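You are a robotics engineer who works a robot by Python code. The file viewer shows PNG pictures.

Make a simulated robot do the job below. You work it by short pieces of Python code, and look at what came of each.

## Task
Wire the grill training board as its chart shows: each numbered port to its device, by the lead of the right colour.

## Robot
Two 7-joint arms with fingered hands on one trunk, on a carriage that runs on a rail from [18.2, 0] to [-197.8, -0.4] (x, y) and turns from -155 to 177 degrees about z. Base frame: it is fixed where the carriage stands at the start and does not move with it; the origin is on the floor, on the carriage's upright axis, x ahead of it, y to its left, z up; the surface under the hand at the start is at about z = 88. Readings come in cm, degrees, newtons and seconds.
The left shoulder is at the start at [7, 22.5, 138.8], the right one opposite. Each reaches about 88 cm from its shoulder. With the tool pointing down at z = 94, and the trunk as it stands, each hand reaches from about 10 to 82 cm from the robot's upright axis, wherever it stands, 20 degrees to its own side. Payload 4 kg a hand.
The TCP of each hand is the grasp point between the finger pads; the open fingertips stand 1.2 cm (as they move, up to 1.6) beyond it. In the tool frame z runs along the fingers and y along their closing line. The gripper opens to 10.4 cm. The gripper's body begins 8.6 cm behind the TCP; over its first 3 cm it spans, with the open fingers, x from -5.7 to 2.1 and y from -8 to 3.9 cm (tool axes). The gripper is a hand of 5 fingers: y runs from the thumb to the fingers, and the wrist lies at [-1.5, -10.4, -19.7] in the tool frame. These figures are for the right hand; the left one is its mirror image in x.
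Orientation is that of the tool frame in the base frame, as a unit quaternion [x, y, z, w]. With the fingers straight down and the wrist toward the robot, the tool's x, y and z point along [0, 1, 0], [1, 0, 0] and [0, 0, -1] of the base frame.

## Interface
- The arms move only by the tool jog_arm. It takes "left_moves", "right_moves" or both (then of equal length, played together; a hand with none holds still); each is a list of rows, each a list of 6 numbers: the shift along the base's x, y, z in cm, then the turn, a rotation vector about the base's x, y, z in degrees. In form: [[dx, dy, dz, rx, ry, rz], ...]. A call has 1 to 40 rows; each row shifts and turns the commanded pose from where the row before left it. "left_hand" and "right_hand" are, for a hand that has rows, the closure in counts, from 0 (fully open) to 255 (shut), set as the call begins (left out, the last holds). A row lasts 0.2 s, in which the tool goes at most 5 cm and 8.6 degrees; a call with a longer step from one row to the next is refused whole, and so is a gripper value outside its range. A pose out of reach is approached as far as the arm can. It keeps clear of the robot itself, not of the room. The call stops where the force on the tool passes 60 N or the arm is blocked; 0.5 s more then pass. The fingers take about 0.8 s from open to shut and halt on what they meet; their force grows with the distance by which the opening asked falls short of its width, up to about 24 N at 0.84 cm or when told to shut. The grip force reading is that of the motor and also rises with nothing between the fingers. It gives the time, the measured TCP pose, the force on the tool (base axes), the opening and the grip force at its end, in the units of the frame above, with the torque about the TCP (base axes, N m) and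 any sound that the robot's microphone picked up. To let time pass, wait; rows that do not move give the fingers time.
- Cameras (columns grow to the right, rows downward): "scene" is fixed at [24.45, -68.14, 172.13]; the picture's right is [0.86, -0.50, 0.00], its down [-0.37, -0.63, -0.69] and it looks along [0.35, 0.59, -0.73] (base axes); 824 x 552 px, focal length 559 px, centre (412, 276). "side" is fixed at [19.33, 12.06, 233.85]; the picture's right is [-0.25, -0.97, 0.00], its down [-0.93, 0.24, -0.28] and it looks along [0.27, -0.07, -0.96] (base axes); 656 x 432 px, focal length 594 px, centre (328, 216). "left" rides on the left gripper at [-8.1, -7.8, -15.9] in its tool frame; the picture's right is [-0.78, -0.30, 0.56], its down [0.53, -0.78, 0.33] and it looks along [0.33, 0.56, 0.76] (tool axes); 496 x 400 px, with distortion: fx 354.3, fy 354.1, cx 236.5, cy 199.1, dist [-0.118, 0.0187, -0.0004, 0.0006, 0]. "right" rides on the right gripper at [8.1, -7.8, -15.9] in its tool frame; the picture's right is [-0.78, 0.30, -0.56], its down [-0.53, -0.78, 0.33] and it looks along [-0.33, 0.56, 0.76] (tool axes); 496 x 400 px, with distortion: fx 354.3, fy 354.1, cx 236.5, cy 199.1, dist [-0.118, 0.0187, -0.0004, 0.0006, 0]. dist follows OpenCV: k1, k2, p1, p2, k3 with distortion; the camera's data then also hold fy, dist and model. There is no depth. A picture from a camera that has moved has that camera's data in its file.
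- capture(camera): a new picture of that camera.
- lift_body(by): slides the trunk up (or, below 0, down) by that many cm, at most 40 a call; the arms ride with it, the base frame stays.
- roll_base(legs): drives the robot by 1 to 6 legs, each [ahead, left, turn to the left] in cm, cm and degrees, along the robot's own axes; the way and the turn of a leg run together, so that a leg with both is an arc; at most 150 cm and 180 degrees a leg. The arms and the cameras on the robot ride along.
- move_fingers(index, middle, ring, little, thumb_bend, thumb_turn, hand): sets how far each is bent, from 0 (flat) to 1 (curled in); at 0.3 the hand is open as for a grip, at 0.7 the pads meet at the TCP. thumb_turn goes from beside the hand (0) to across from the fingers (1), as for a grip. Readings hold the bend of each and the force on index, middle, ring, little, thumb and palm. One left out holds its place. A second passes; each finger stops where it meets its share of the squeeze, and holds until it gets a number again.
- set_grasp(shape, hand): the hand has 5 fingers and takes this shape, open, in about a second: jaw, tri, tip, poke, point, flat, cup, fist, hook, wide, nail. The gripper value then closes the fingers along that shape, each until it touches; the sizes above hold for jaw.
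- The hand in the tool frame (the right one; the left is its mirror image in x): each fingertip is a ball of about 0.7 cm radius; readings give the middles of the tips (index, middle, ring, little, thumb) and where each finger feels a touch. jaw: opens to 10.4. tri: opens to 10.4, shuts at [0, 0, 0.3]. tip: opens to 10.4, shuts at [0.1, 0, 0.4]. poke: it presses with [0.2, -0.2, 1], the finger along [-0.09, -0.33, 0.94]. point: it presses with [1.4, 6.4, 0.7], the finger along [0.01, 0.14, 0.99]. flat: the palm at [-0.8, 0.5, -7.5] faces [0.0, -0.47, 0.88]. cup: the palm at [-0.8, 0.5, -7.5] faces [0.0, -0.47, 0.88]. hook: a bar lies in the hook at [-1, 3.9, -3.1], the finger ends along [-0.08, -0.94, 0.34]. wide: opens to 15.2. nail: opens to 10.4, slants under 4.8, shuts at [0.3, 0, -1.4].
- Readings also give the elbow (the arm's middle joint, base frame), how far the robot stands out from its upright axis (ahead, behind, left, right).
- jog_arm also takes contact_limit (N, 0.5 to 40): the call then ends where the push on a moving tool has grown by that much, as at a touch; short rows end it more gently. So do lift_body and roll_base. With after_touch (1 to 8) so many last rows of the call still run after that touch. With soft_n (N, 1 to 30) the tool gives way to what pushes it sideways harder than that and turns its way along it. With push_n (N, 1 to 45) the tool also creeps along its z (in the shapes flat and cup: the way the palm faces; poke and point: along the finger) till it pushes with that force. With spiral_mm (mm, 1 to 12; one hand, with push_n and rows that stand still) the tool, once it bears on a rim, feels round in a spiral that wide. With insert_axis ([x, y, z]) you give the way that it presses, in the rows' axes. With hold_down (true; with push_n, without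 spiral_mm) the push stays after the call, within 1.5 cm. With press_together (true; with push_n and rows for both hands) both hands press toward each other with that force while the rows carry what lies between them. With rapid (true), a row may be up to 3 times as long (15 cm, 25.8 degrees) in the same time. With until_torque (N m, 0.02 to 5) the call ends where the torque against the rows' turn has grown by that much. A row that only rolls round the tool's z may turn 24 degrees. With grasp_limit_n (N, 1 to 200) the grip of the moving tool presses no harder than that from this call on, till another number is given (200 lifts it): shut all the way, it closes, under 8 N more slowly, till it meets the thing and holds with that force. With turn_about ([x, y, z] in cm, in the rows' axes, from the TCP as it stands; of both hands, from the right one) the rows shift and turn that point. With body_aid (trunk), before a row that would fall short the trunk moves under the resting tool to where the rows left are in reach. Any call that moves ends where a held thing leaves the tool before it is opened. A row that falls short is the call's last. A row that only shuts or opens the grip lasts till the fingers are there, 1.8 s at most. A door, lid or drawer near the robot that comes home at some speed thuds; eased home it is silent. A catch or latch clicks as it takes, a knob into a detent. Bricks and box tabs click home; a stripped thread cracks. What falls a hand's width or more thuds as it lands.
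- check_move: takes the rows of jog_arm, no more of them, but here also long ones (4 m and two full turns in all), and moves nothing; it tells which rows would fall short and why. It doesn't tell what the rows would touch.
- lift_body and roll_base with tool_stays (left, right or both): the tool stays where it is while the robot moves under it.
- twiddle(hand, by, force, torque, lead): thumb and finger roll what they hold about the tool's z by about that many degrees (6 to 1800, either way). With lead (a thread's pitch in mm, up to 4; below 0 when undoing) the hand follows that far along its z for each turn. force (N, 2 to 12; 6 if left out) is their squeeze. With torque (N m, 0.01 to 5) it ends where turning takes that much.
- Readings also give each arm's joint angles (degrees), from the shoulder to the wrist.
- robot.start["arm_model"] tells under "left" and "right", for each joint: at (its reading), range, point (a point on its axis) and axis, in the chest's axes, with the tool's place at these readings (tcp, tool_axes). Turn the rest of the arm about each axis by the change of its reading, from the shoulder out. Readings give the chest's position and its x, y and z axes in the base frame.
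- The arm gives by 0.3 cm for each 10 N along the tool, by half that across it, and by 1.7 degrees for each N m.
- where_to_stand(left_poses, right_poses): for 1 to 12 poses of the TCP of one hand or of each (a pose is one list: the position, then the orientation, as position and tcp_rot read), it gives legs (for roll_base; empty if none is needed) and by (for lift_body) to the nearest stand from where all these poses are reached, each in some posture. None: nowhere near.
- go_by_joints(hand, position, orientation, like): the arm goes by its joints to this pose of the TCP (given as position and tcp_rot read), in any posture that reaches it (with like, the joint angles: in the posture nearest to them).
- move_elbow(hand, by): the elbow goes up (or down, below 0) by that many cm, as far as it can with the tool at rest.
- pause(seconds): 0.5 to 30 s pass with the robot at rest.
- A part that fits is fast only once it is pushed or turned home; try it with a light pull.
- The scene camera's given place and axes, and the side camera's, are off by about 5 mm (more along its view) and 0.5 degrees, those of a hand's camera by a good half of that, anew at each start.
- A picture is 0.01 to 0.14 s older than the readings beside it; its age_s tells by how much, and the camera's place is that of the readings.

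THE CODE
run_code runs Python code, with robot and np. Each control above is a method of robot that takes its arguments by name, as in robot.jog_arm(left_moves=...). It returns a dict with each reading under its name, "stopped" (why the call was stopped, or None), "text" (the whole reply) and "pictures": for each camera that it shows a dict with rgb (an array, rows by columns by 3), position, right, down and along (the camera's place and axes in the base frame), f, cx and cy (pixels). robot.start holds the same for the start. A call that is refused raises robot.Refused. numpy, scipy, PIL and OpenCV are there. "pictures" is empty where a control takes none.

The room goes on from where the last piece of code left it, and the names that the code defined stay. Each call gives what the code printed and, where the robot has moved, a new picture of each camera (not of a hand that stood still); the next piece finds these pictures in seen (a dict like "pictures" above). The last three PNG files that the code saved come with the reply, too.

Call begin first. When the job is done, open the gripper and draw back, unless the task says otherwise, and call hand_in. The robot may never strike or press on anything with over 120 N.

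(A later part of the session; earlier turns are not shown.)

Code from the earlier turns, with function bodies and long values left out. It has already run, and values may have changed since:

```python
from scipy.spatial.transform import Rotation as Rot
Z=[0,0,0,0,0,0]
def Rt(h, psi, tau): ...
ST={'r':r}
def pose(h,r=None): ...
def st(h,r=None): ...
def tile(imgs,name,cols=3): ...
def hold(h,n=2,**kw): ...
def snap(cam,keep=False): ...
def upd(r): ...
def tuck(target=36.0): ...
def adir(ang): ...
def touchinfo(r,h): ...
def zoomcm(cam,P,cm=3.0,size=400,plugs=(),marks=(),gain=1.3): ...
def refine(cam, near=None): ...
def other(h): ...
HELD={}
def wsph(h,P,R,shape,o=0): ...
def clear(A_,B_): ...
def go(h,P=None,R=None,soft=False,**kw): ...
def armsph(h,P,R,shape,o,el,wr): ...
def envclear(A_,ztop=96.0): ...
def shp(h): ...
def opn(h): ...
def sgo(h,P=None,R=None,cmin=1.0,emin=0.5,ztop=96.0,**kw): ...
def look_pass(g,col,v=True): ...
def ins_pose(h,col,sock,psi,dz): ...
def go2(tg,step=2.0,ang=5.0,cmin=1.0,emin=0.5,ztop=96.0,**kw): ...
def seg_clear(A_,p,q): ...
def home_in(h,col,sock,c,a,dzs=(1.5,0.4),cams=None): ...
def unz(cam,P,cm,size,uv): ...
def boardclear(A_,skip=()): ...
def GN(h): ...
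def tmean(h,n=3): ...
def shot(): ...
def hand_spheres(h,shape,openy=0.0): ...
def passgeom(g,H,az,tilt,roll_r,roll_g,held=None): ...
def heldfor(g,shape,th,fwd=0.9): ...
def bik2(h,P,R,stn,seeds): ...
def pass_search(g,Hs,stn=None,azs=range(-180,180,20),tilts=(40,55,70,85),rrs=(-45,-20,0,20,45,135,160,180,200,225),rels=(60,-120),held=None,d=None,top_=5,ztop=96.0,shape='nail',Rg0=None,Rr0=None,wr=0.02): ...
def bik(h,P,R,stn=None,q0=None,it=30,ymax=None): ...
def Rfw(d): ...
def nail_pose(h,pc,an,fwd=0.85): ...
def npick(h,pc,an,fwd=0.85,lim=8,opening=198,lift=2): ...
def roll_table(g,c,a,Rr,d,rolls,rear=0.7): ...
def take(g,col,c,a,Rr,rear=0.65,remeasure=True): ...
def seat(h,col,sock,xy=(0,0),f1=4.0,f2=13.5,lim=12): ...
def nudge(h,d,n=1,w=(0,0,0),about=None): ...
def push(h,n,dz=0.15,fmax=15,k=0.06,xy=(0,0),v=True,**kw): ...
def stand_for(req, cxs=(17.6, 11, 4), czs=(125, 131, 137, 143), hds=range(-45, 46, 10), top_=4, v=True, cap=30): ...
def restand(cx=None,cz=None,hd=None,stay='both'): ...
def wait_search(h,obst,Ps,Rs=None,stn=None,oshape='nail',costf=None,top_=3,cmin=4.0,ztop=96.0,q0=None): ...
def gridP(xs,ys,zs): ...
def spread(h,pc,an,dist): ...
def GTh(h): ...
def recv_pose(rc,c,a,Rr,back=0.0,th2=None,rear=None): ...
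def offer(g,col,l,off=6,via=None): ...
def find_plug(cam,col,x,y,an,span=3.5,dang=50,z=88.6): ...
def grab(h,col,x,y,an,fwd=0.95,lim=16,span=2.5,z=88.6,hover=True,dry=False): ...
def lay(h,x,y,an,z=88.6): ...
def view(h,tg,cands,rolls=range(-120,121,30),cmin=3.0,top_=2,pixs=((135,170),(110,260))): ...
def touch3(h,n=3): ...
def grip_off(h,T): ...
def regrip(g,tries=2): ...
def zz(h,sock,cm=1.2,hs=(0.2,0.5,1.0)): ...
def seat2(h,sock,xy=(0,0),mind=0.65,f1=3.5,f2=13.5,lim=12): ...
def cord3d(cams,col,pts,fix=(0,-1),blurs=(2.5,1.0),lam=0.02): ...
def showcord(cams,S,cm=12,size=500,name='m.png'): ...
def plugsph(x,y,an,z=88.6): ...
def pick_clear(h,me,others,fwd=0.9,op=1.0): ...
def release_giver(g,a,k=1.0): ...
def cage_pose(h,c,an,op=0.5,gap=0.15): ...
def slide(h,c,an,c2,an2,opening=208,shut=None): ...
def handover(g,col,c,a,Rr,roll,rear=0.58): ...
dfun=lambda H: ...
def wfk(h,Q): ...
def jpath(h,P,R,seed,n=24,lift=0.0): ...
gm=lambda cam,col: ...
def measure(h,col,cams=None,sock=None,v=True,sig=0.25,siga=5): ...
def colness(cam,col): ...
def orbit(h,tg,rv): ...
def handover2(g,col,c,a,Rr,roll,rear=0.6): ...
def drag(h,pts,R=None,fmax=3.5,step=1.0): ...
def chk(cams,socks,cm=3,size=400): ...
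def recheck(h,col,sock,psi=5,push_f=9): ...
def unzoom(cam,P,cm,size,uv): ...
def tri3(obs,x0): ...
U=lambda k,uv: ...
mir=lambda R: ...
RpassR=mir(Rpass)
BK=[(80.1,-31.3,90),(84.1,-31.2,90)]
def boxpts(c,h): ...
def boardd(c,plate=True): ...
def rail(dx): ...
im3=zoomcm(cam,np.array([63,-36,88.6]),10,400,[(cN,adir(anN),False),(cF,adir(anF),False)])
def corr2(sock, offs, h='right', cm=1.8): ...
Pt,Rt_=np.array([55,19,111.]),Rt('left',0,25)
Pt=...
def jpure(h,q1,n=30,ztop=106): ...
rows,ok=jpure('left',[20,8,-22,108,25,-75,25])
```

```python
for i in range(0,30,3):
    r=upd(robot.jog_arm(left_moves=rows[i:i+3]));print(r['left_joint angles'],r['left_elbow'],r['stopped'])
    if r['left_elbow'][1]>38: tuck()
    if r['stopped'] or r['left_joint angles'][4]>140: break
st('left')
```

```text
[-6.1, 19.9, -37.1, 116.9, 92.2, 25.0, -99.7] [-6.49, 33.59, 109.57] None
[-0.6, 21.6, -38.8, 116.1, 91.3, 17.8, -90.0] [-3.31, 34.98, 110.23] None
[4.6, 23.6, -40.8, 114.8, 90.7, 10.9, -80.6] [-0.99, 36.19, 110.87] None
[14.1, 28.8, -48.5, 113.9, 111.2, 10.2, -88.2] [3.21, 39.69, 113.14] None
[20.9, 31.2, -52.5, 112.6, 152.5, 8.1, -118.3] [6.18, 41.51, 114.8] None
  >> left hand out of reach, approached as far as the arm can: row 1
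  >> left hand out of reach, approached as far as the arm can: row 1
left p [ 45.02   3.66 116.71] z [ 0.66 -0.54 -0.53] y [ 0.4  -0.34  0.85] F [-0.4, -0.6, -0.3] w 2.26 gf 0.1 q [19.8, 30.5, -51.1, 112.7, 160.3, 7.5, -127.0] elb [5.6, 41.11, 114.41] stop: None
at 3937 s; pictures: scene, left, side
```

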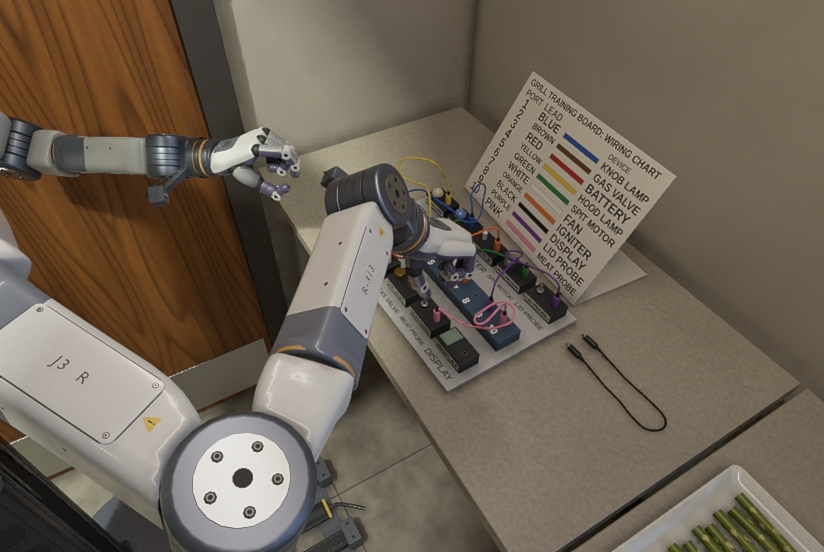

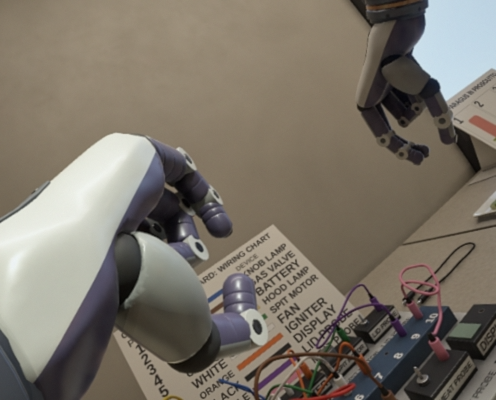

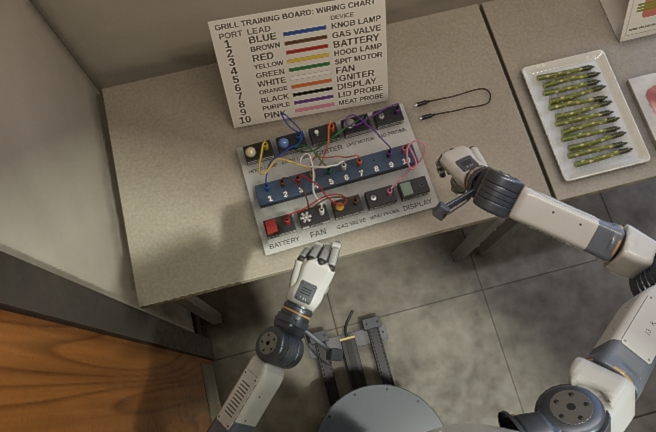

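```python
q1=[20,8,-22,108,25,-75,25]
rows,ok=jpure('left',q1);print(ok)
Pf,Rf=wfk('left',np.array([q1],float));print(Pf,Rf[0].round(2))
if ok:
    r=upd(robot.go_by_joints(hand='left',position=[float(x) for x in Pf[0]],orientation=[float(x) for x in Rot.from_matrix(Rf[0]).as_quat()],like=q1));print(r['text'][:300])
st('left')
```

```text
hands 12.0 env [23.8  8.5 43.4  2.9] elbow y max 42.6
[[ 45.   4. 117.]
 [ 44.   1. 123.]
 [ 42.  -1. 124.]
 [ 41.  -2. 122.]
 [ 43.   0. 118.]
 [ 46.   5. 114.]
 [ 48.  11. 111.]]
True
[[ 48.15  11.42 110.87]] [[ 0.07  0.99  0.08]
 [ 0.91 -0.03 -0.42]
 [-0.41  0.1  -0.9 ]]
clock: 3940.7
left_position: [48.1, 11.4, 110.8]
left_tcp_rot: [0.707, 0.673, -0.118, 0.184]
left_contact_force: [-0.1, 0.4, -0.1]
left_moment: [0.0, 0.0, 0.03]
left_grip_width: 2.26
left_grip_force: 0.1
left_shape: nail
left_bend: [0.71, 0.93, 0.95, 0.96, 0.5, 1.0]
left_finger forces: [0.0, 0.0, 0.
left p [ 48.1  11.4 110.8] z [ 0.08 -0.42 -0.9 ] y [ 0.99 -0.03  0.1 ] F [-0.1, 0.4, -0.1] w 2.26 gf 0.1 q [20.9, 9.9, -23.9, 108.0, 25.7, -73.9, 27.4] elb [9.85, 30.75, 111.52] stop: None
at 3941 s; pictures: scene, left, side
```

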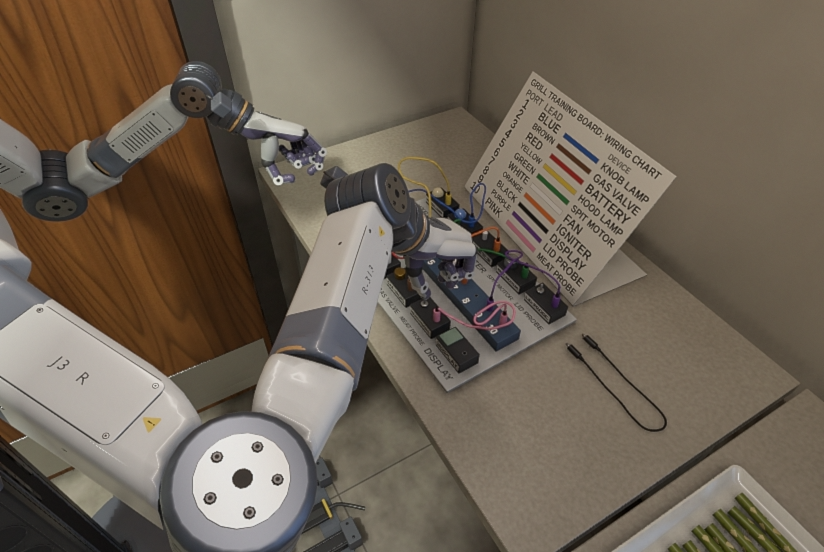

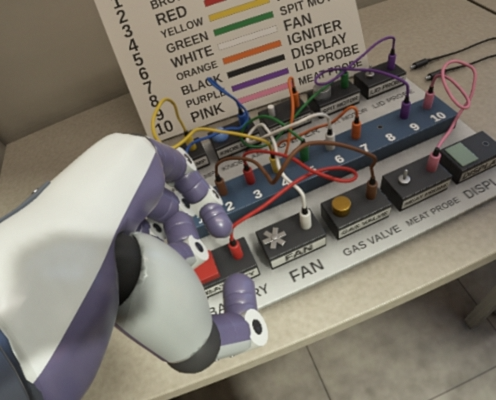

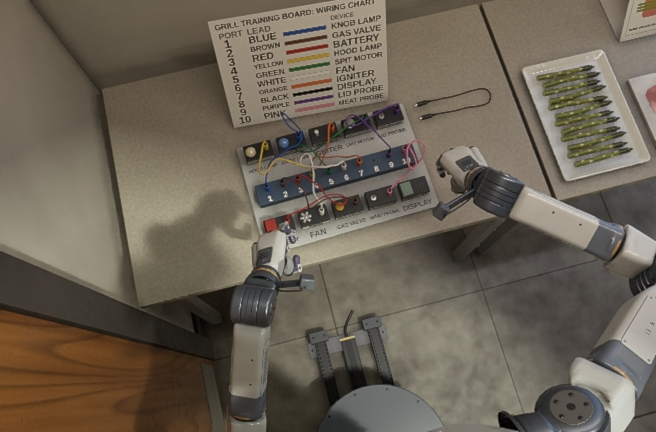

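```python
cs=[snap('side'),refine(snap('left'))]
bp=[[60.5,-5.9,96],[60.5,-5,98.3],[60.5,-2,100.5],[59.5,2,103],[59,4.5,104.5],[62,5,103],[65,6,100],[67.5,8,98.5],[69.6,10.5,96]]
bp,BS=cord3d(cs,'brown',bp,blurs=(4,2.0,1.0),lam=0.03);print(bp.round(1),np.linalg.norm(np.diff(BS,axis=0),axis=1).sum())
tile([zoomcm(k,np.array([63,2,97.]),14,640,[],list(BS[::3]),gain=1.2) for k in cs],'m.png',2)
col='black'
req=[('right',*cage_pose('right',(80.1,-31.3),91)),('right',*cage_pose('right',(84.2,-31.2),92)),('right',*cage_pose('right',(74,-35.5),88)),('right',*cage_pose('right',(66.5,-35.5),92))]
stand_for(req,cxs=(17.6,14,11),czs=(131,135,139,143),hds=range(-35,11,5),cap=40)
for i in(0,1):
    P,R=cage_pose('right',BK[i],BK[i][2]);print(i,[round(clear(wsph('right',P,R,'tri',o),plugsph(*BK[1-i])),2) for o in(0.3,0.7)],boardclear(wsph('right',P,R,'tri',0.7),skip=['table']))
```

```text
[[ 60.5  -5.9  96. ]
 [ 59.5  -1.8  98.4]
 [ 59.2  -0.8  99.4]
 [ 59.2  -0.7  99.6]
 [ 59.5  -0.2  99.7]
 [ 65.    4.  100.5]
 [ 67.3   6.9  99.4]
 [ 68.    6.4  98.9]
 [ 69.6  10.5  96. ]] 25.319001294700037
[ 11. 139.  10.] [63. 50. 65. 51.]
[ 14. 143.  10.] [64. 51. 66. 52.]
[ 14. 139.  10.] [70. 60. 59. 46.]
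[ 11. 135.  10.] [70. 57. 59. 45.]
0 [np.float64(1.05), np.float64(0.77)] [('plate', 3.35), ('lid', 4.86)]
1 [np.float64(1.21), np.float64(0.85)] [('plate', 3.54), ('lid', 4.81)]
at 3941 s; pictures: m.png
```

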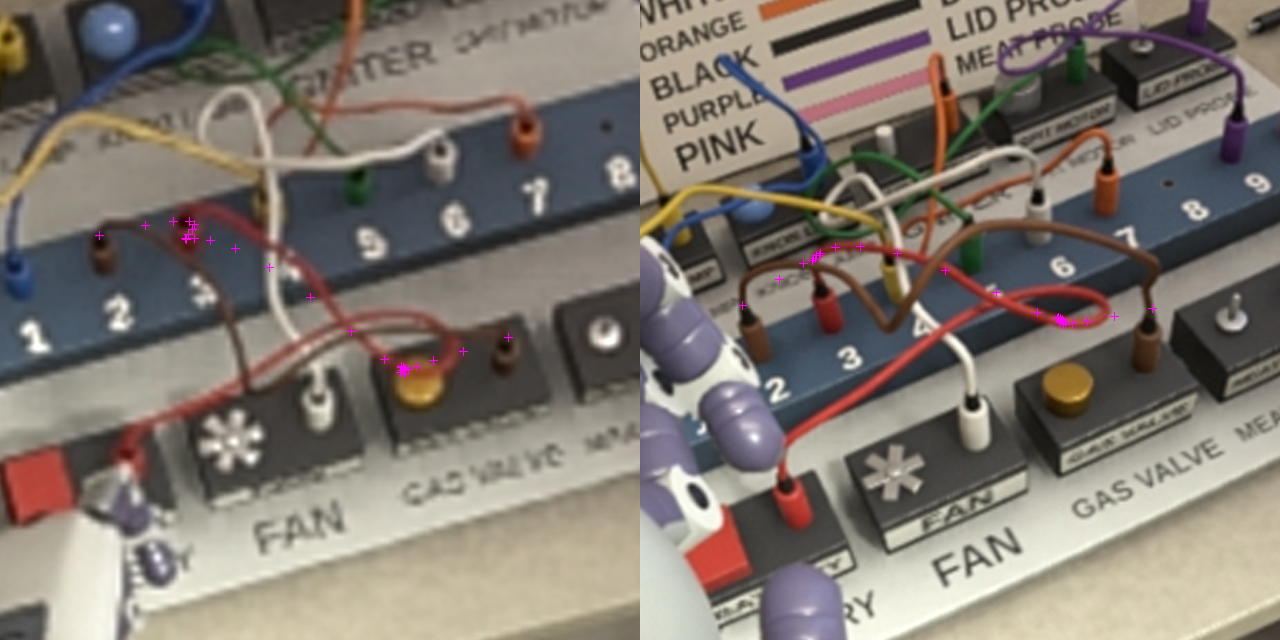

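```python
C0=np.array([63,2,97.])
U=lambda k,uv:(cs[k],unzoom(cs[k],C0,14,640,uv))
for a_,b_ in(((248,392),(248,328)),((248,392),(265,300)),((275,378),(285,262)),((330,345),(330,232)),((400,328),(400,226)),((232,330),(225,303))):
    print(tri3([U(0,a_),U(1,b_)],[60,4,103]))
```

```text
(array([ 58.61,   6.19, 103.59]), np.float64(0.2777090546671843))
(array([ 57.83,   5.71, 105.58]), np.float64(2.319927818747942))
(array([ 57.8 ,   4.83, 106.94]), np.float64(1.1207672729652813))
(array([ 59.05,   2.7 , 106.11]), np.float64(0.9354210932759202))
(array([ 59.75,  -0.25, 104.33]), np.float64(1.8245903260098544))
(array([ 62.15,   6.08, 101.25]), np.float64(0.2134449872723394))
at 3941 s; pictures: none, as the robot has not moved
```

```python
BLOOP=np.array([[60.5,-5,99],[60.2,-2.5,102],[59.7,-0.25,104.3],[59,2.7,106.1],[58,4.8,106.7],[58.3,6.1,104],[62,6,101.3]])
def loopclear(h='left'):
    k=bik(h,*pose(h),it=3);S_,r_=armsph(h,*pose(h),shp(h),opn(h),np.array(ST['r'][h+'_elbow']),k['wr'][0])
    return round(float((np.linalg.norm(S_[:,None]-BLOOP[None],axis=2)-r_[:,None]).min()),1)
go2({'left':([50,10,117],Rt('left',10,20)),'right':([58,-31,110],Rt('right',0,-5))},ztop=103)
restand(cx=2,cz=141,hd=2)
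go2({'left':([58,8,117],Rt('left',10,20)),'right':([70,-34,106],Rt('right',0,-5))},ztop=103)
restand(cx=13,cz=140,hd=-4);print(loopclear())
upd(robot.jog_arm(right_moves=[Z]*4,right_hand=208,grasp_limit_n=6))
P,R=cage_pose('right',BK[0],91);sgo('right',P+[-1,-2.5,8.5],R,ztop=96)
cam=snap('right');F=[find_plug(cam,'black',*b,span=1.2,dang=20) for b in BK];print(F)
tile([zoomcm(cam,np.array([82,-32,88.6]),7,500,[(f[0],adir(f[1]),False) for f in F]),gm(cam,'black')],'m.png')
```

```text
path: hands 23.1 (end 28.7) | left marg 31 ely 34 env [23.7 10.9 43.4 11.3] | right marg 32 ely -49 env [20.9  7.3 34.6 66.1]
left p [ 50.05  10.06 117.03] z [-0.07 -0.34 -0.94] y [ 0.98 -0.18 -0.01] F [0.8, 0.4, -0.2] w 2.26 gf 0.2 q [38.6, 11.9, -31.0, 101.8, 36.7, -85.6, 29.3] elb [17.91, 33.29, 117.27] stop: None
right p [ 58.15 -30.99 110.03] z [-0.   -0.08 -1.  ] y [ 1. -0. -0.] F [0.3, 0.2, -0.1] w 2.31 gf 0.0 q [45.1, 66.4, -54.4, 99.6, 43.6, -61.2, 45.3] elb [21.67, -48.95, 132.54] stop: None
stand [  1.  141.1   1.7] elbows [23.19, 35.72, 114.12] [22.76, -51.3, 129.91]
path: hands 28.8 (end 29.1) | left marg 20 ely 38 env [29.7 14.7 37.5  7.7] | right marg 34 ely -45 env [16.9  7.  23.6 71.7]
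left p [ 58.11   8.24 117.05] z [-0.06 -0.34 -0.94] y [ 0.98 -0.18 -0.  ] F [-0.4, -0.6, 0.0] w 2.26 gf 0.0 q [36.6, 17.3, -26.0, 106.7, 36.5, -88.1, 33.2] elb [28.29, 32.65, 115.84] stop: None
right p [ 69.92 -34.05 105.93] z [ 0.01 -0.09 -1.  ] y [ 1.   -0.    0.01] F [-0.2, -0.4, -0.2] w 2.31 gf 0.0 q [52.0, 46.6, -55.0, 76.8, 42.9, -57.9, 29.0] elb [29.35, -45.28, 127.07] stop: None
stand [ 13.  140.9  -4. ] elbows [34.88, 35.84, 112.65] [32.3, -50.79, 126.61]
11.4
path: hands 29.1 (end 31.7) | right marg 43 ely -44 env [ 8.7  6.6 13.4 78.1]
right p [ 79.04 -33.56  97.74] z [-0.01 -0.   -1.  ] y [ 1.    0.02 -0.01] F [-0.5, 0.3, 0.0] w 2.0 gf 0.2 q [48.0, 37.9, -57.2, 68.4, 44.2, -47.5, 24.7] elb [38.46, -44.17, 122.97] stop: None
[(array([ 80.13, -31.24,  88.6 ]), np.float64(91.60579021969514), np.float64(342.3542785644531)), (array([ 84.19, -31.09,  88.6 ]), np.float64(92.6407417816477), np.float64(331.90386962890625))]
at 3959 s; pictures: scene, right, left, side, m.png
```

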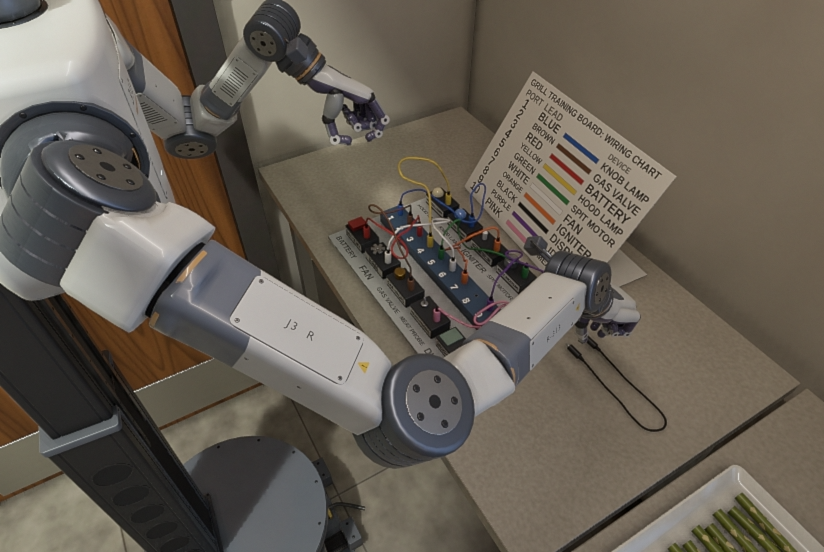

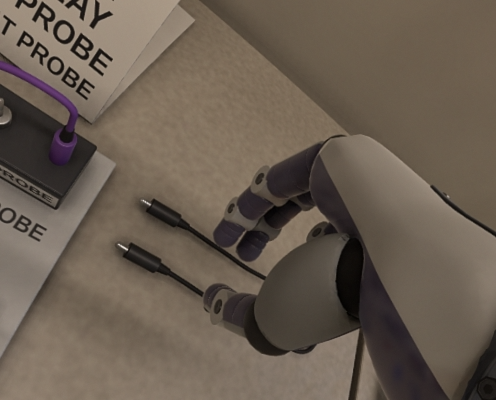

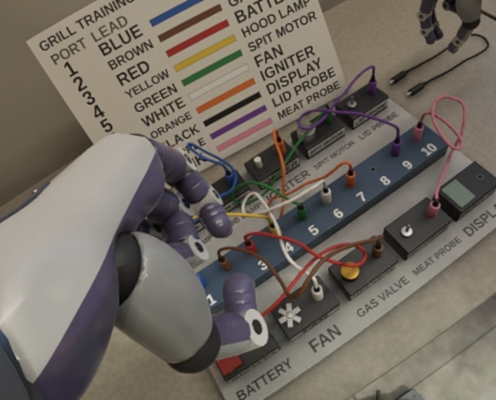

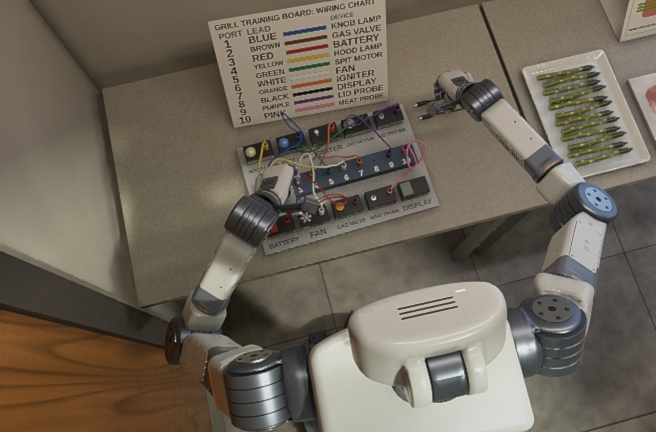

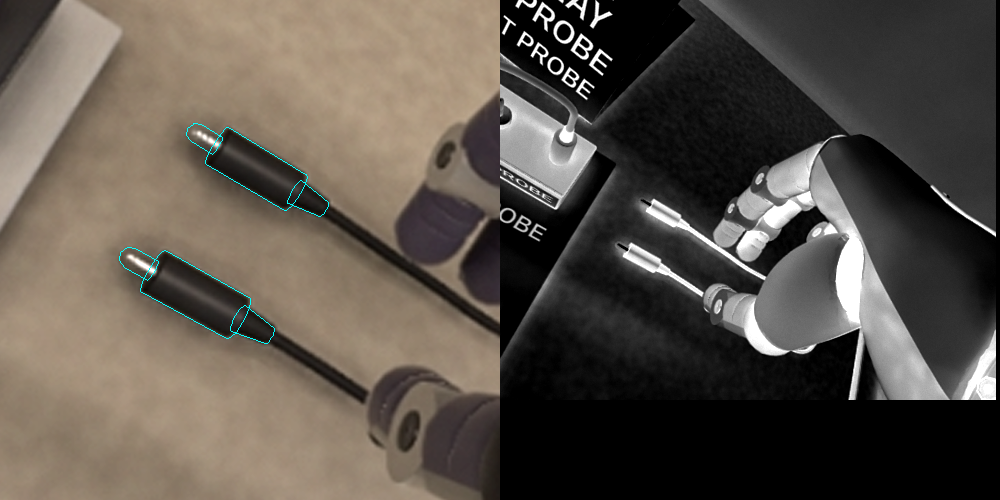

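```python
im1=slide('right',F[0][0],F[0][1],[72.0,-34.0,88.6],96,shut=230)
cam=snap('right');cN,anN,sc=find_plug(cam,col,72,-34,98,span=1.5);print(cN,anN,sc)
P,R=cage_pose('right',F[1][0],F[1][1]);sgo('right',P+[-1.5,-2.5,7],R,ztop=92,v=False)
cam=snap('right');cF,anF,sc=find_plug(cam,col,F[1][0][0],F[1][0][1],90,span=1.5);print(cF,anF,sc)
tile([im1,zoomcm(cam,np.array([79,-33,88.6]),10,500,[(cN,adir(anN),False),(cF,adir(anF),False)])],'m.png')
```

```text
path: hands 30.8 (end 30.8) | right marg 54 ely -40 env [ 3.7  3.8  9.1 76.7]
down [-0.08 -0.02 -0.1 ] {'right_mean force': [-0.2, -0.25, -0.28], 'right_finger forces': [0.0, 0.0, 0.0, 0.0, 0.0, 0.0]}
caged 1.11 {'right_mean force': [-0.1, 0.03, 0.21], 'right_finger forces': [1.0, 1.7, 0.0, 0.1, 2.1, 0.0], 'right_touch': [[0.91, 0.58, 0.59], [-0.83, 0.47, 0.53], None, None, [0.03, -0.52, 0.51]]}
slid [-0.01  0.    0.05] {'right_mean force': [0.01, -0.08, 0.16], 'right_finger forces': [0.1, 0.3, 0.0, 0.1, 0.4, 0.0], 'right_touch': [None, [-0.81, 0.5, 0.57], None, None, [0.04, -0.63, 0.5]]}
[ 71.73 -33.85  88.6 ] 108.7063633301726 344.64630126953125
path: hands 32.6 (end 33.1) | right marg 52 ely -41 env [ 7.2  7.2 10.5 79.2]
[ 82.24 -31.92  88.6 ] 54.94513194626023 149.43377685546875
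at 3980 s; pictures: scene, right, side, m.png
```

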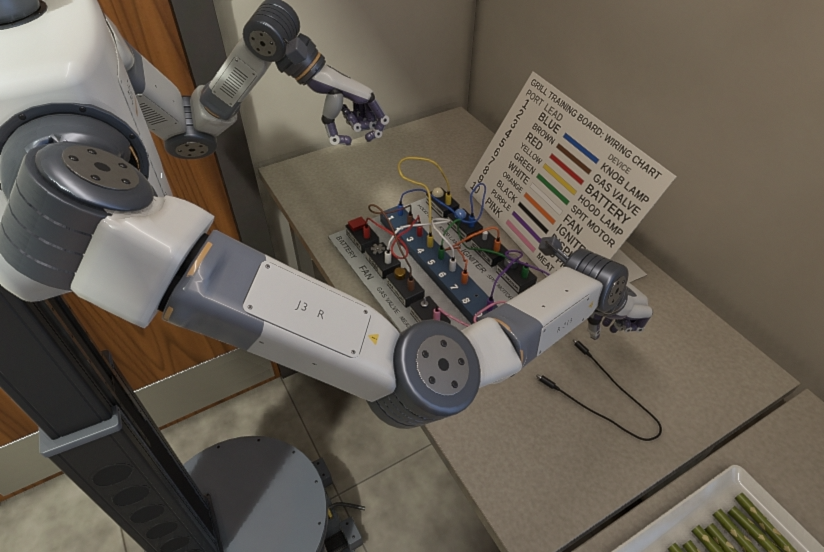

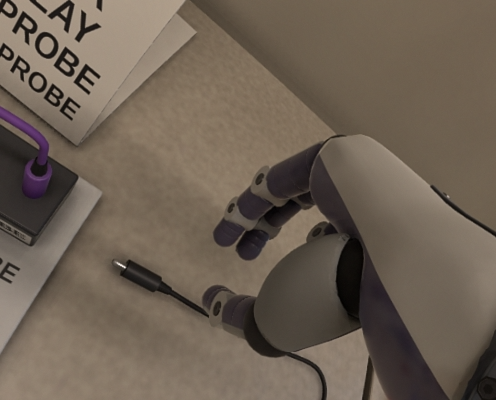

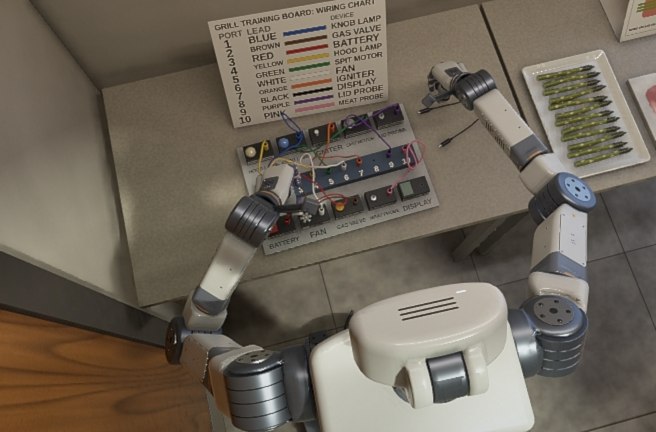

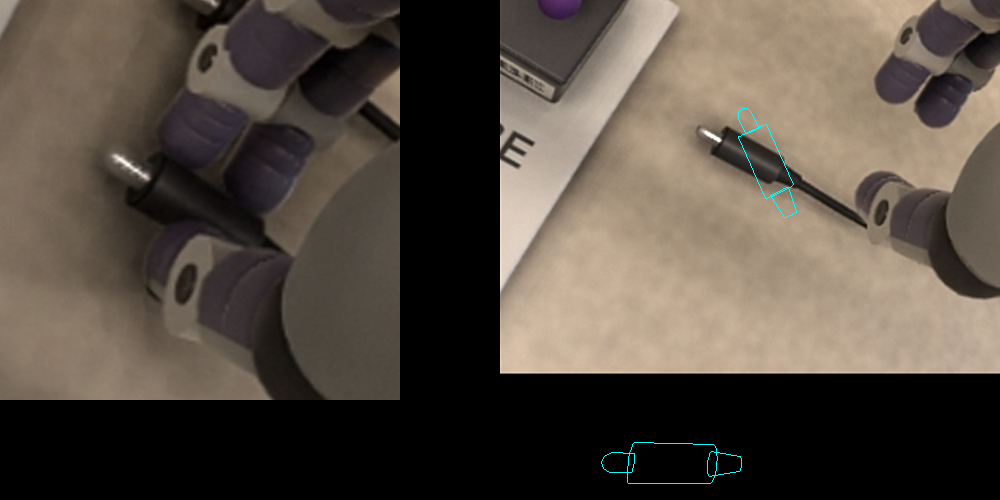

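```python
cF,anF,sc=find_plug(cam,col,82,-31.3,90,span=2.5);print(cF,anF,sc)
assert sc>260
im1=slide('right',cF,anF,[77.0,-34.0,88.6],84,shut=230)
cam=snap('right');cF,anF,sc=find_plug(cam,col,77,-34,88,span=2);print(cF,anF,sc)
P,R=cage_pose('right',cN,95);sgo('right',P+[-1,-2.5,8],R,ztop=92,v=False)
cam=snap('right');cN,anN,sc=find_plug(cam,col,cN[0]-1,cN[1],100,span=2.8);print(cN,anN,sc)
im2=zoomcm(cam,np.array([73,-34,88.6]),9,400,[(cN,adir(anN),False),(cF,adir(anF),False)])
tile([im1,im2],'m.png')
```

```text
[ 82.05 -31.19  88.6 ] 92.99204459451897 341.98492431640625
path: hands 31.5 (end 31.5) | right marg 49 ely -39 env [ 3.7  3.7  7.9 76.9]
down [0.18 0.1  0.08] {'right_mean force': [-0.05, -0.03, -0.17], 'right_finger forces': [0.0, 0.1, 0.1, 0.0, 0.0, 0.1]}
caged 1.04 {'right_mean force': [0.07, -0.01, 0.46], 'right_finger forces': [1.2, 1.5, 0.0, 0.0, 2.7, 0.0], 'right_touch': [[0.91, 0.56, 0.57], [-0.96, 0.63, 0.71], None, None, [-0.04, -0.48, 0.42]]}
slid [-0.07 -0.11 -0.01] {'right_mean force': [0.37, -0.25, 1.14], 'right_finger forces': [0.5, 0.7, 0.1, 0.0, 1.4, 0.0], 'right_touch': [[0.82, 0.59, 0.66], [-0.91, 0.68, 0.58], None, None, [0.12, -0.46, 0.46]]}
[ 77.17 -33.81  88.6 ] 90.62348401783976 345.5133056640625
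path: hands 32.5 (end 33.6) | right marg 57 ely -45 env [ 7.3  9.2 15.7 80.1]
[ 71.74 -33.86  88.6 ] 109.94531651814003 324.3673400878906
at 3996 s; pictures: scene, right, side, m.png
```

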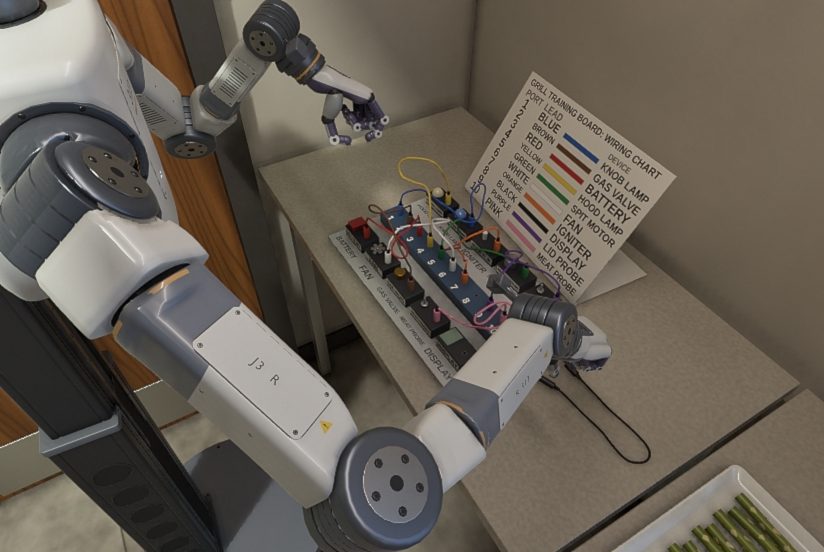

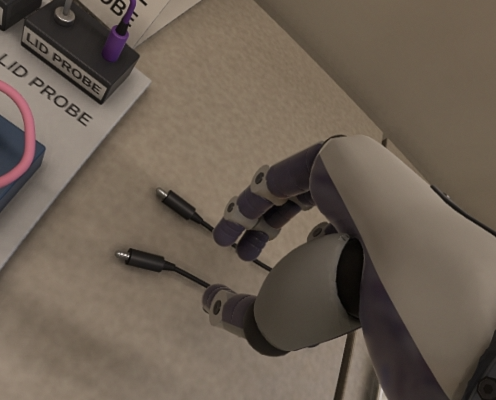

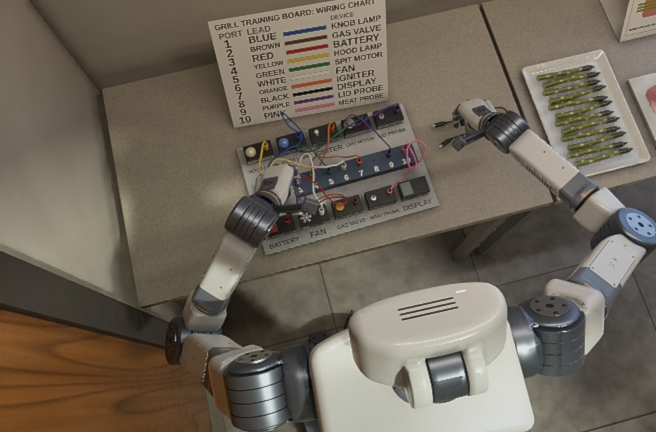

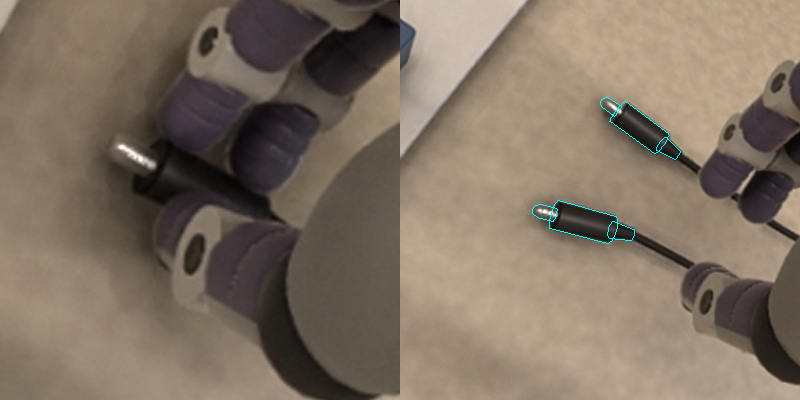

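```python
im1=slide('right',cN,anN,[65.0,-37.0,88.6],88,shut=230)
cam=snap('right');cN,anN,sc=find_plug(cam,col,65,-37,95,span=2);print(cN,anN,sc)
P,R=cage_pose('right',cF,90);sgo('right',P+[-2.5,-3,7.5],R,ztop=92,v=False)
cam=snap('right');cF,anF,sc=find_plug(cam,col,cF[0]-1,cF[1],90,span=2.8);print(cF,anF,sc)
im2=zoomcm(cam,np.array([72,-35,88.6]),9,400,[(cN,adir(anN),False),(cF,adir(anF),False)])
if sc>260:
    im3=slide('right',cF,anF,[72.8,-36.6,88.6],78,shut=230)
    cam=snap('right');cF,anF,sc=find_plug(cam,col,72.8,-36.6,84,span=2);print(cF,anF,sc)
    k=snap('scene');print(find_plug(k,col,cN[0],cN[1],anN,span=2))
tile([im1,im2,im3],'m.png')
```

```text
path: hands 33.6 (end 34.6) | right marg 58 ely -48 env [ 3.7  5.7 16.5 82.3]
down [-0.13 -0.16  0.02] {'right_mean force': [0.0, 0.11, -0.07], 'right_finger forces': [0.1, 0.0, 0.1, 0.1, 0.1, 0.0]}
caged 1.12 {'right_mean force': [-0.17, 0.12, -0.01], 'right_finger forces': [1.5, 1.1, 0.1, 0.0, 3.0, 0.0], 'right_touch': [[0.78, 0.59, 0.57], [-0.83, 0.47, 0.52], None, None, [0.03, -0.56, 0.47]]}
slid [0.1  0.07 0.08] {'right_mean force': [-0.04, -0.15, 0.91], 'right_finger forces': [0.1, 0.6, 0.1, 0.0, 1.0, 0.1], 'right_touch': [None, [-0.87, 0.54, 0.52], None, None, [0.03, -0.61, 0.57]]}
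[ 65.02 -36.78  88.6 ] 104.78551700613856 345.3613586425781
path: hands 33.7 (end 33.7) | right marg 47 ely -47 env [ 7.5 10.4 17.9 82.1]
[ 74.11 -33.99  88.6 ] 90.87919029735835 348.9998779296875
path: hands 31.9 (end 31.9) | right marg 64 ely -45 env [ 3.7  6.5 14.9 79.4]
  >> stopped in row 4 (right hand): the force on the tool changed by as much as was asked; the commanded pose now lies on the row's line, as far along as the tool got
STOPPED stopped in row 4 (right hand): the force on the tool changed by as much as was asked; the commanded pose now lies on the row's line, as far along as the tool got
Traceback (most recent call last):
  File "code478", line 7, in <module>
    im3=slide('right',cF,anF,[72.8,-36.6,88.6],78,shut=230)
  File "code264", line 5, in slide
    go(h,P,R,step=0.4,v=False,contact_limit=3);r=hold(h,2);print('down',pose(h)[0]-P,touchinfo(r,h))
    ~~^^^^^^^^^^^^^^^^^^^^^^^^^^^^^^^^^^^^^^^^
  File "code48", line 5, in go
    if r['stopped'] and not soft: raise RuntimeError('stopped: '+r['stopped'])
                                  ^^^^^^^^^^^^^^^^^^^^^^^^^^^^^^^^^^^^^^^^^^^^
RuntimeError: stopped: stopped in row 4 (right hand): the force on the tool changed by as much as was asked; the commanded pose now lies on the row's line, as far along as the tool got
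at 4021 s; pictures: scene, right, side
```

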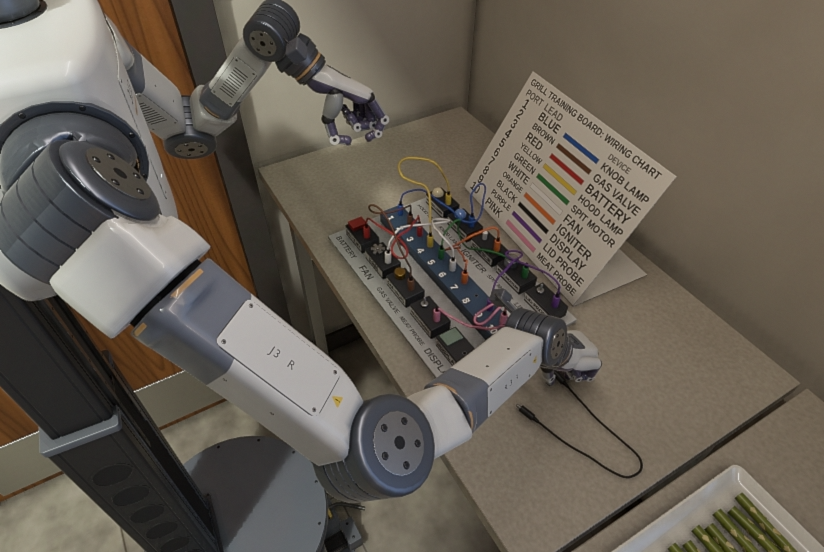

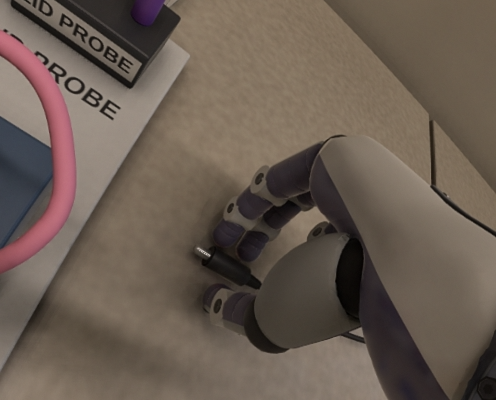

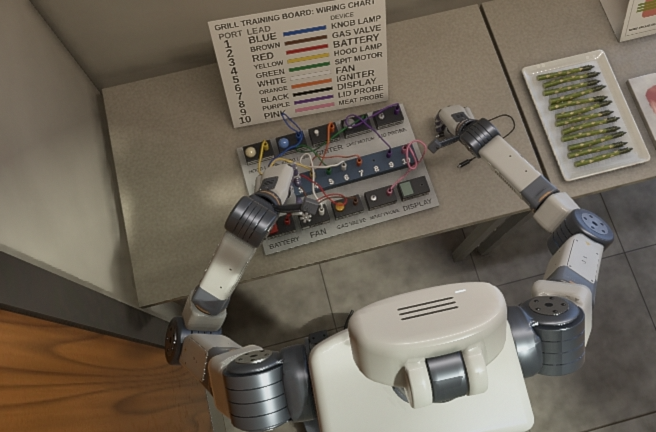

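```python
r=hold('right',3);P,R=cage_pose('right',cF,anF);print(pose('right')[0]-P,touchinfo(r,'right'));st('right')
```

```text
[-0.05 -0.02 -0.01] {'right_mean force': [-0.11, 0.08, 0.7], 'right_finger forces': [0.1, 0.0, 0.1, 0.1, 0.5, 0.0], 'right_touch': [None, None, None, None, [0.3, -2.08, 1.32]]}
right p [ 74.06 -33.76  89.33] z [ 0.01 -0.01 -1.  ] y [1.   0.01 0.01] F [0.4, -0.3, -0.3] w 1.84 gf 0.0 q [35.8, 37.7, -53.4, 68.9, 35.2, -39.4, 28.1] elb [34.08, -43.57, 118.81] stop: None
at 4022 s; pictures: scene, side
```

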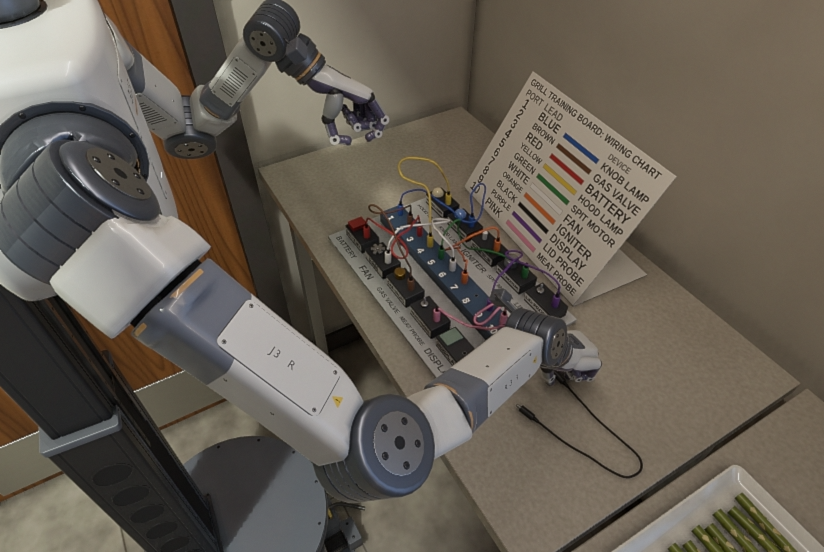

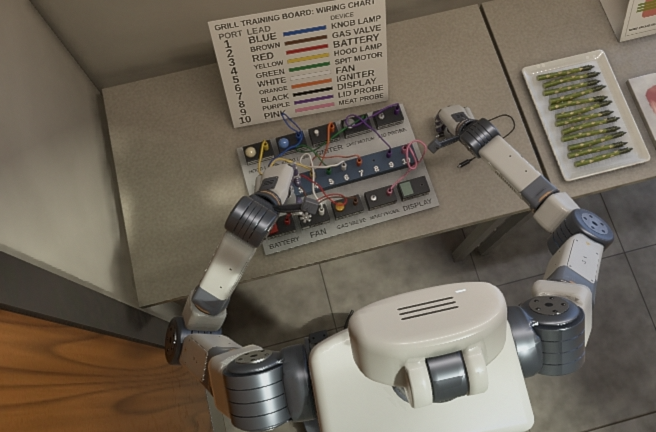

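```python
upd(robot.jog_arm(right_moves=[[0,0,0.08,0,0,0],Z]))
r=hold('right',4,right_hand=230);print(touchinfo(r,'right'))
P2,R2=cage_pose('right',[73.0,-36.6],78);go('right',P2+[0,0,0.05],R2,step=0.7,ang=3,v=False,contact_limit=4);r=hold('right',2);print(touchinfo(r,'right'))
hold('right',4,right_hand=203);go('right',pose('right')[0]+[0,0,2],None,step=0.6,v=False);go('right',pose('right')[0]+[-2,-2.5,6],None,step=1.5,v=False)
cam=snap('right');cF,anF,sc=find_plug(cam,col,73,-36.6,84,span=2);print(cF,anF,sc)
k=snap('scene');cN,anN,sc=find_plug(k,col,cN[0],cN[1],anN,span=2);print(cN,anN,sc)
tile([zoomcm(cam,np.array([71,-36,88.6]),9,400,[(cN,adir(anN),False),(cF,adir(anF),False)]),zoomcm(k,np.array([70,-42,88.6]),14,400,[(cN,adir(anN),False),(cF,adir(anF),False)])],'m.png')
print(pick_clear('left',(cF[0],cF[1],anF),[(cN[0],cN[1],anN)]))
```

```text
{'right_mean force': [-0.05, -0.13, 0.17], 'right_finger forces': [0.8, 0.7, 0.0, 0.0, 1.2, 0.0], 'right_touch': [[0.9, 0.39, 0.46], [-0.9, 0.51, 0.45], None, None, [0.04, -0.73, 0.54]]}
{'right_mean force': [0.16, -0.13, 0.21], 'right_finger forces': [1.8, 1.4, 0.1, 0.0, 3.5, 0.0], 'right_touch': [[0.82, 0.38, 0.5], [-0.95, 0.45, 0.5], None, None, [0.01, -0.64, 0.48]]}
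[ 72.8  -36.59  88.6 ] 82.09700342540332 334.37005615234375
[ 64.97 -36.79  88.6 ] 107.59636448557536 256.2832336425781
([np.float64(2.41)], [('plate', 5.21), ('strip', 6.8)])
at 4031 s; pictures: scene, right, side, m.png
```

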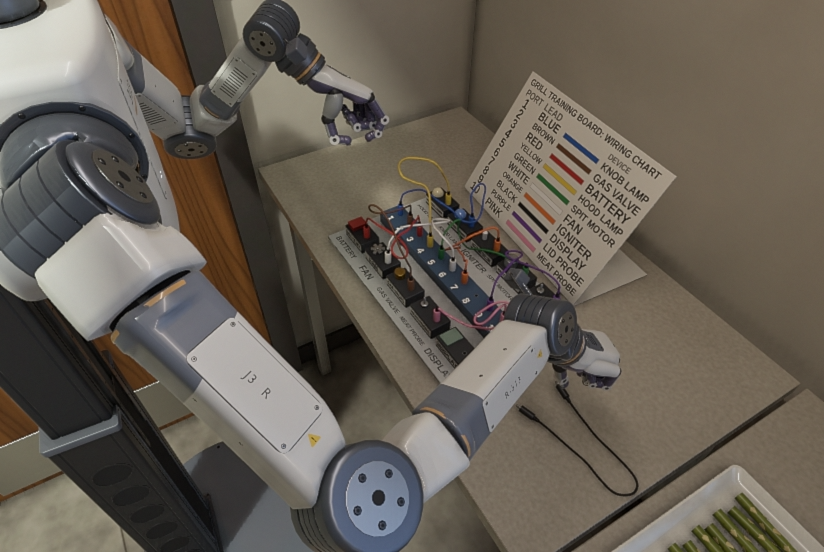

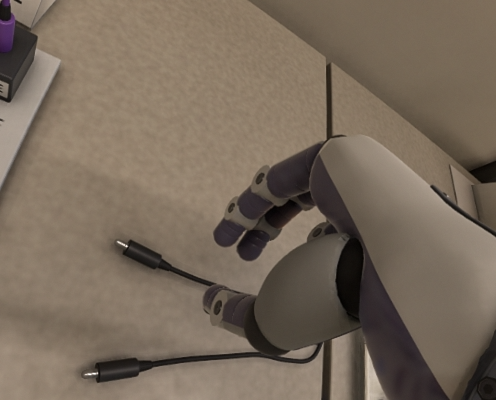

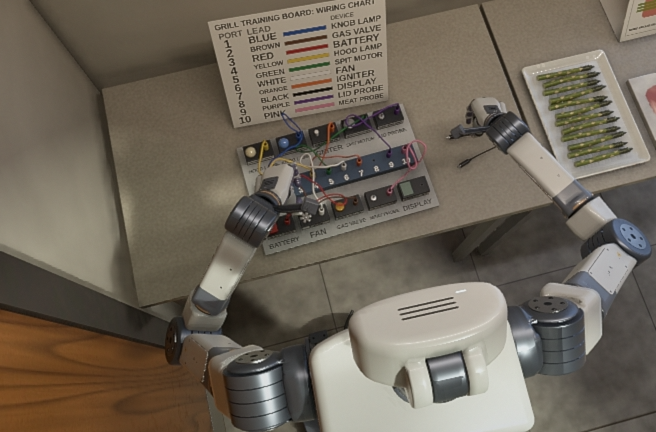

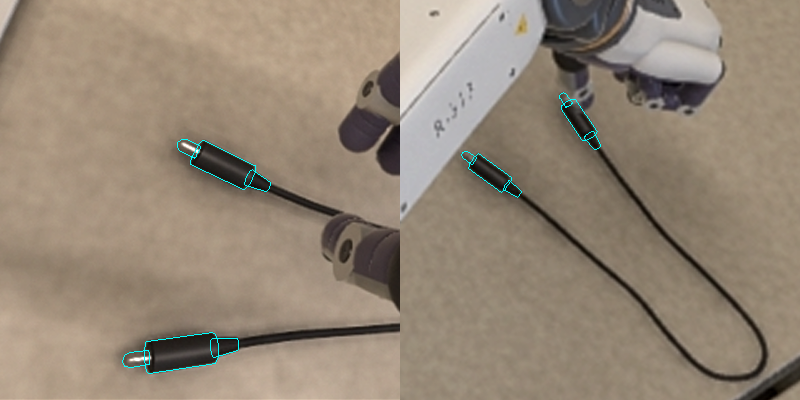

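```python
Pn,Rn_=nail_pose('left',cF,anF)
sgo('right',pose('right')[0]+[0,-1,5],None,v=False,ztop=92)
go2({'left':([62,-2,117],Rt('left',15,15)),'right':([68,-43,105],RpassR)},ztop=96);print(loopclear())
restand(cx=12,cz=141,hd=-22);print(loopclear())
go2({'left':([65,-13,115],Rt('left',20,15)),'right':([70,-45,107],RpassR)},ztop=96);print(loopclear())
restand(cx=13,cz=140,hd=-34);print(loopclear())
go2({'left':([67,-21,111],Rt('left',15,10)),'right':([71,-49,109],RpassR)},ztop=99);print(loopclear())
for stn in[(14,137,-44),(13,139,-44),(13,140,-46),(12,140,-48),(14,141,-46)]:
    l=(np.array([70.5,-38.5,95.5]),-68,50,30,157);HELD['left']=(np.array([-1.22,-0.35,-1.27]),np.array([1.,0,0]));a,Pg,Rg,Pr,Rr=passgeom('left',*l)
    Ps=[Pn+[0,4,14],Pn+[0,1,6.5],Pn,Pg];Rs=[Rn_]*3+[Rg]
    o_=bik('left',Ps,Rs,stn,[34,12,-30,80,0,-85,55]);lc=[]
    for i in range(4):
        S_,r_=armsph('left',Ps[i],Rs[i],'nail',1.0,o_['el'][i],o_['wr'][i]);lc.append(round(float((np.linalg.norm(S_[:,None]-BLOOP[None],axis=2)-r_[:,None]).min()),1))
    print(stn,o_['marg'].round(),lc,o_['el'][1].round(),bik('right',[np.array([71,-50,109.]),Pr,Pr-11*Rr[:,2]],[RpassR,Rr,Rr],stn)['marg'].round())
```

```text
path: hands 34.3 (end 34.9) | right marg 52 ely -48 env [ 8.3 13.1 22.3 83. ]
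path: hands 34.4 (end 34.4) | left marg 8 ely 37 env [21.4 21.7 34.1  8.6] | right marg 48 ely -50 env [13.4 14.4 24.8 83.9]
left p [ 61.94  -1.81 117.17] z [-0.06 -0.25 -0.96] y [ 0.97 -0.26  0.  ] F [0.5, -0.3, -0.8] w 2.26 gf 0.1 q [33.4, 14.1, -35.5, 122.0, 25.0, -98.7, 44.6] elb [41.84, 27.54, 114.21] stop: None
right p [ 68.12 -42.9  104.86] z [ 0.35  0.38 -0.86] y [ 0.93 -0.28  0.25] F [0.3, -0.5, 0.1] w 2.07 gf 0.1 q [13.3, 67.6, -33.1, 95.1, 52.7, -17.3, 46.6] elb [21.28, -54.16, 127.85] stop: None
12.4
stand [ 11.9 141.  -21.9] elbows [44.61, 28.74, 113.6] [19.11, -49.66, 121.55]
12.4
path: hands 25.3 (end 25.3) | left marg 10 ely 30 env [19.5 17.3 30.4 16. ] | right marg 62 ely -50 env [15.2 17.9 30.4 93.4]
left p [ 64.85 -12.87 115.07] z [-0.09 -0.24 -0.97] y [ 0.94 -0.34 -0.01] F [1.0, -0.1, -0.3] w 2.26 gf 0.0 q [31.4, 17.6, -30.1, 116.7, 20.8, -95.3, 47.0] elb [47.39, 20.0, 113.61] stop: None
right p [ 70.03 -45.15 107.21] z [ 0.35  0.37 -0.86] y [ 0.93 -0.28  0.26] F [-0.3, -0.2, 0.0] w 2.07 gf 0.1 q [45.1, 38.9, -48.7, 73.8, 68.7, -31.7, 15.8] elb [21.46, -49.7, 122.83] stop: None
10.8
stand [ 13.4 141.1 -33.9] elbows [50.43, 20.96, 113.38] [21.52, -46.77, 121.99]
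10.2
path: hands 17.5 (end 17.5) | left marg 15 ely 21 env [18.7  9.  26.8 27.8] | right marg 44 ely -47 env [17.6 19.5 31.1 92. ]
left p [ 66.88 -21.09 110.93] z [-0.04 -0.16 -0.99] y [ 0.97 -0.26  0.  ] F [-0.1, -0.3, 0.1] w 2.26 gf 0.0 q [29.1, 17.3, -31.3, 111.8, 6.7, -97.2, 55.5] elb [51.43, 12.63, 113.26] stop: None
right p [ 71.06 -48.96 109.05] z [ 0.35  0.37 -0.86] y [ 0.93 -0.28  0.26] F [-1.1, -0.5, 0.1] w 2.07 gf 0.1 q [55.3, 21.1, -49.3, 55.2, 78.5, -38.2, -3.6] elb [23.18, -46.53, 123.71] stop: None
4.7
(14, 137, -44) [21. 30. 27. 35.] [0.3, 2.0, 3.6, -0.3] [ 52.  -1. 111.] [29. 22. 36.]
(13, 139, -44) [25. 30. 26. 34.] [2.0, 4.1, 6.0, 2.1] [ 52.  -2. 113.] [25. 16. 33.]
(13, 140, -46) [25. 32. 28. 36.] [2.2, 4.3, 6.2, 2.4] [ 52.  -2. 113.] [19. 10. 29.]
(12, 140, -48) [26. 34. 30. 38.] [2.4, 4.5, 6.4, 2.7] [ 51.  -2. 113.] [ 1. 11. 24.]
(14, 141, -46) [26. 31. 28. 36.] [2.2, 4.3, 6.3, 2.5] [ 52.  -1. 114.] [22.  3. 31.]
at 4048 s; pictures: scene, right, left, side
```

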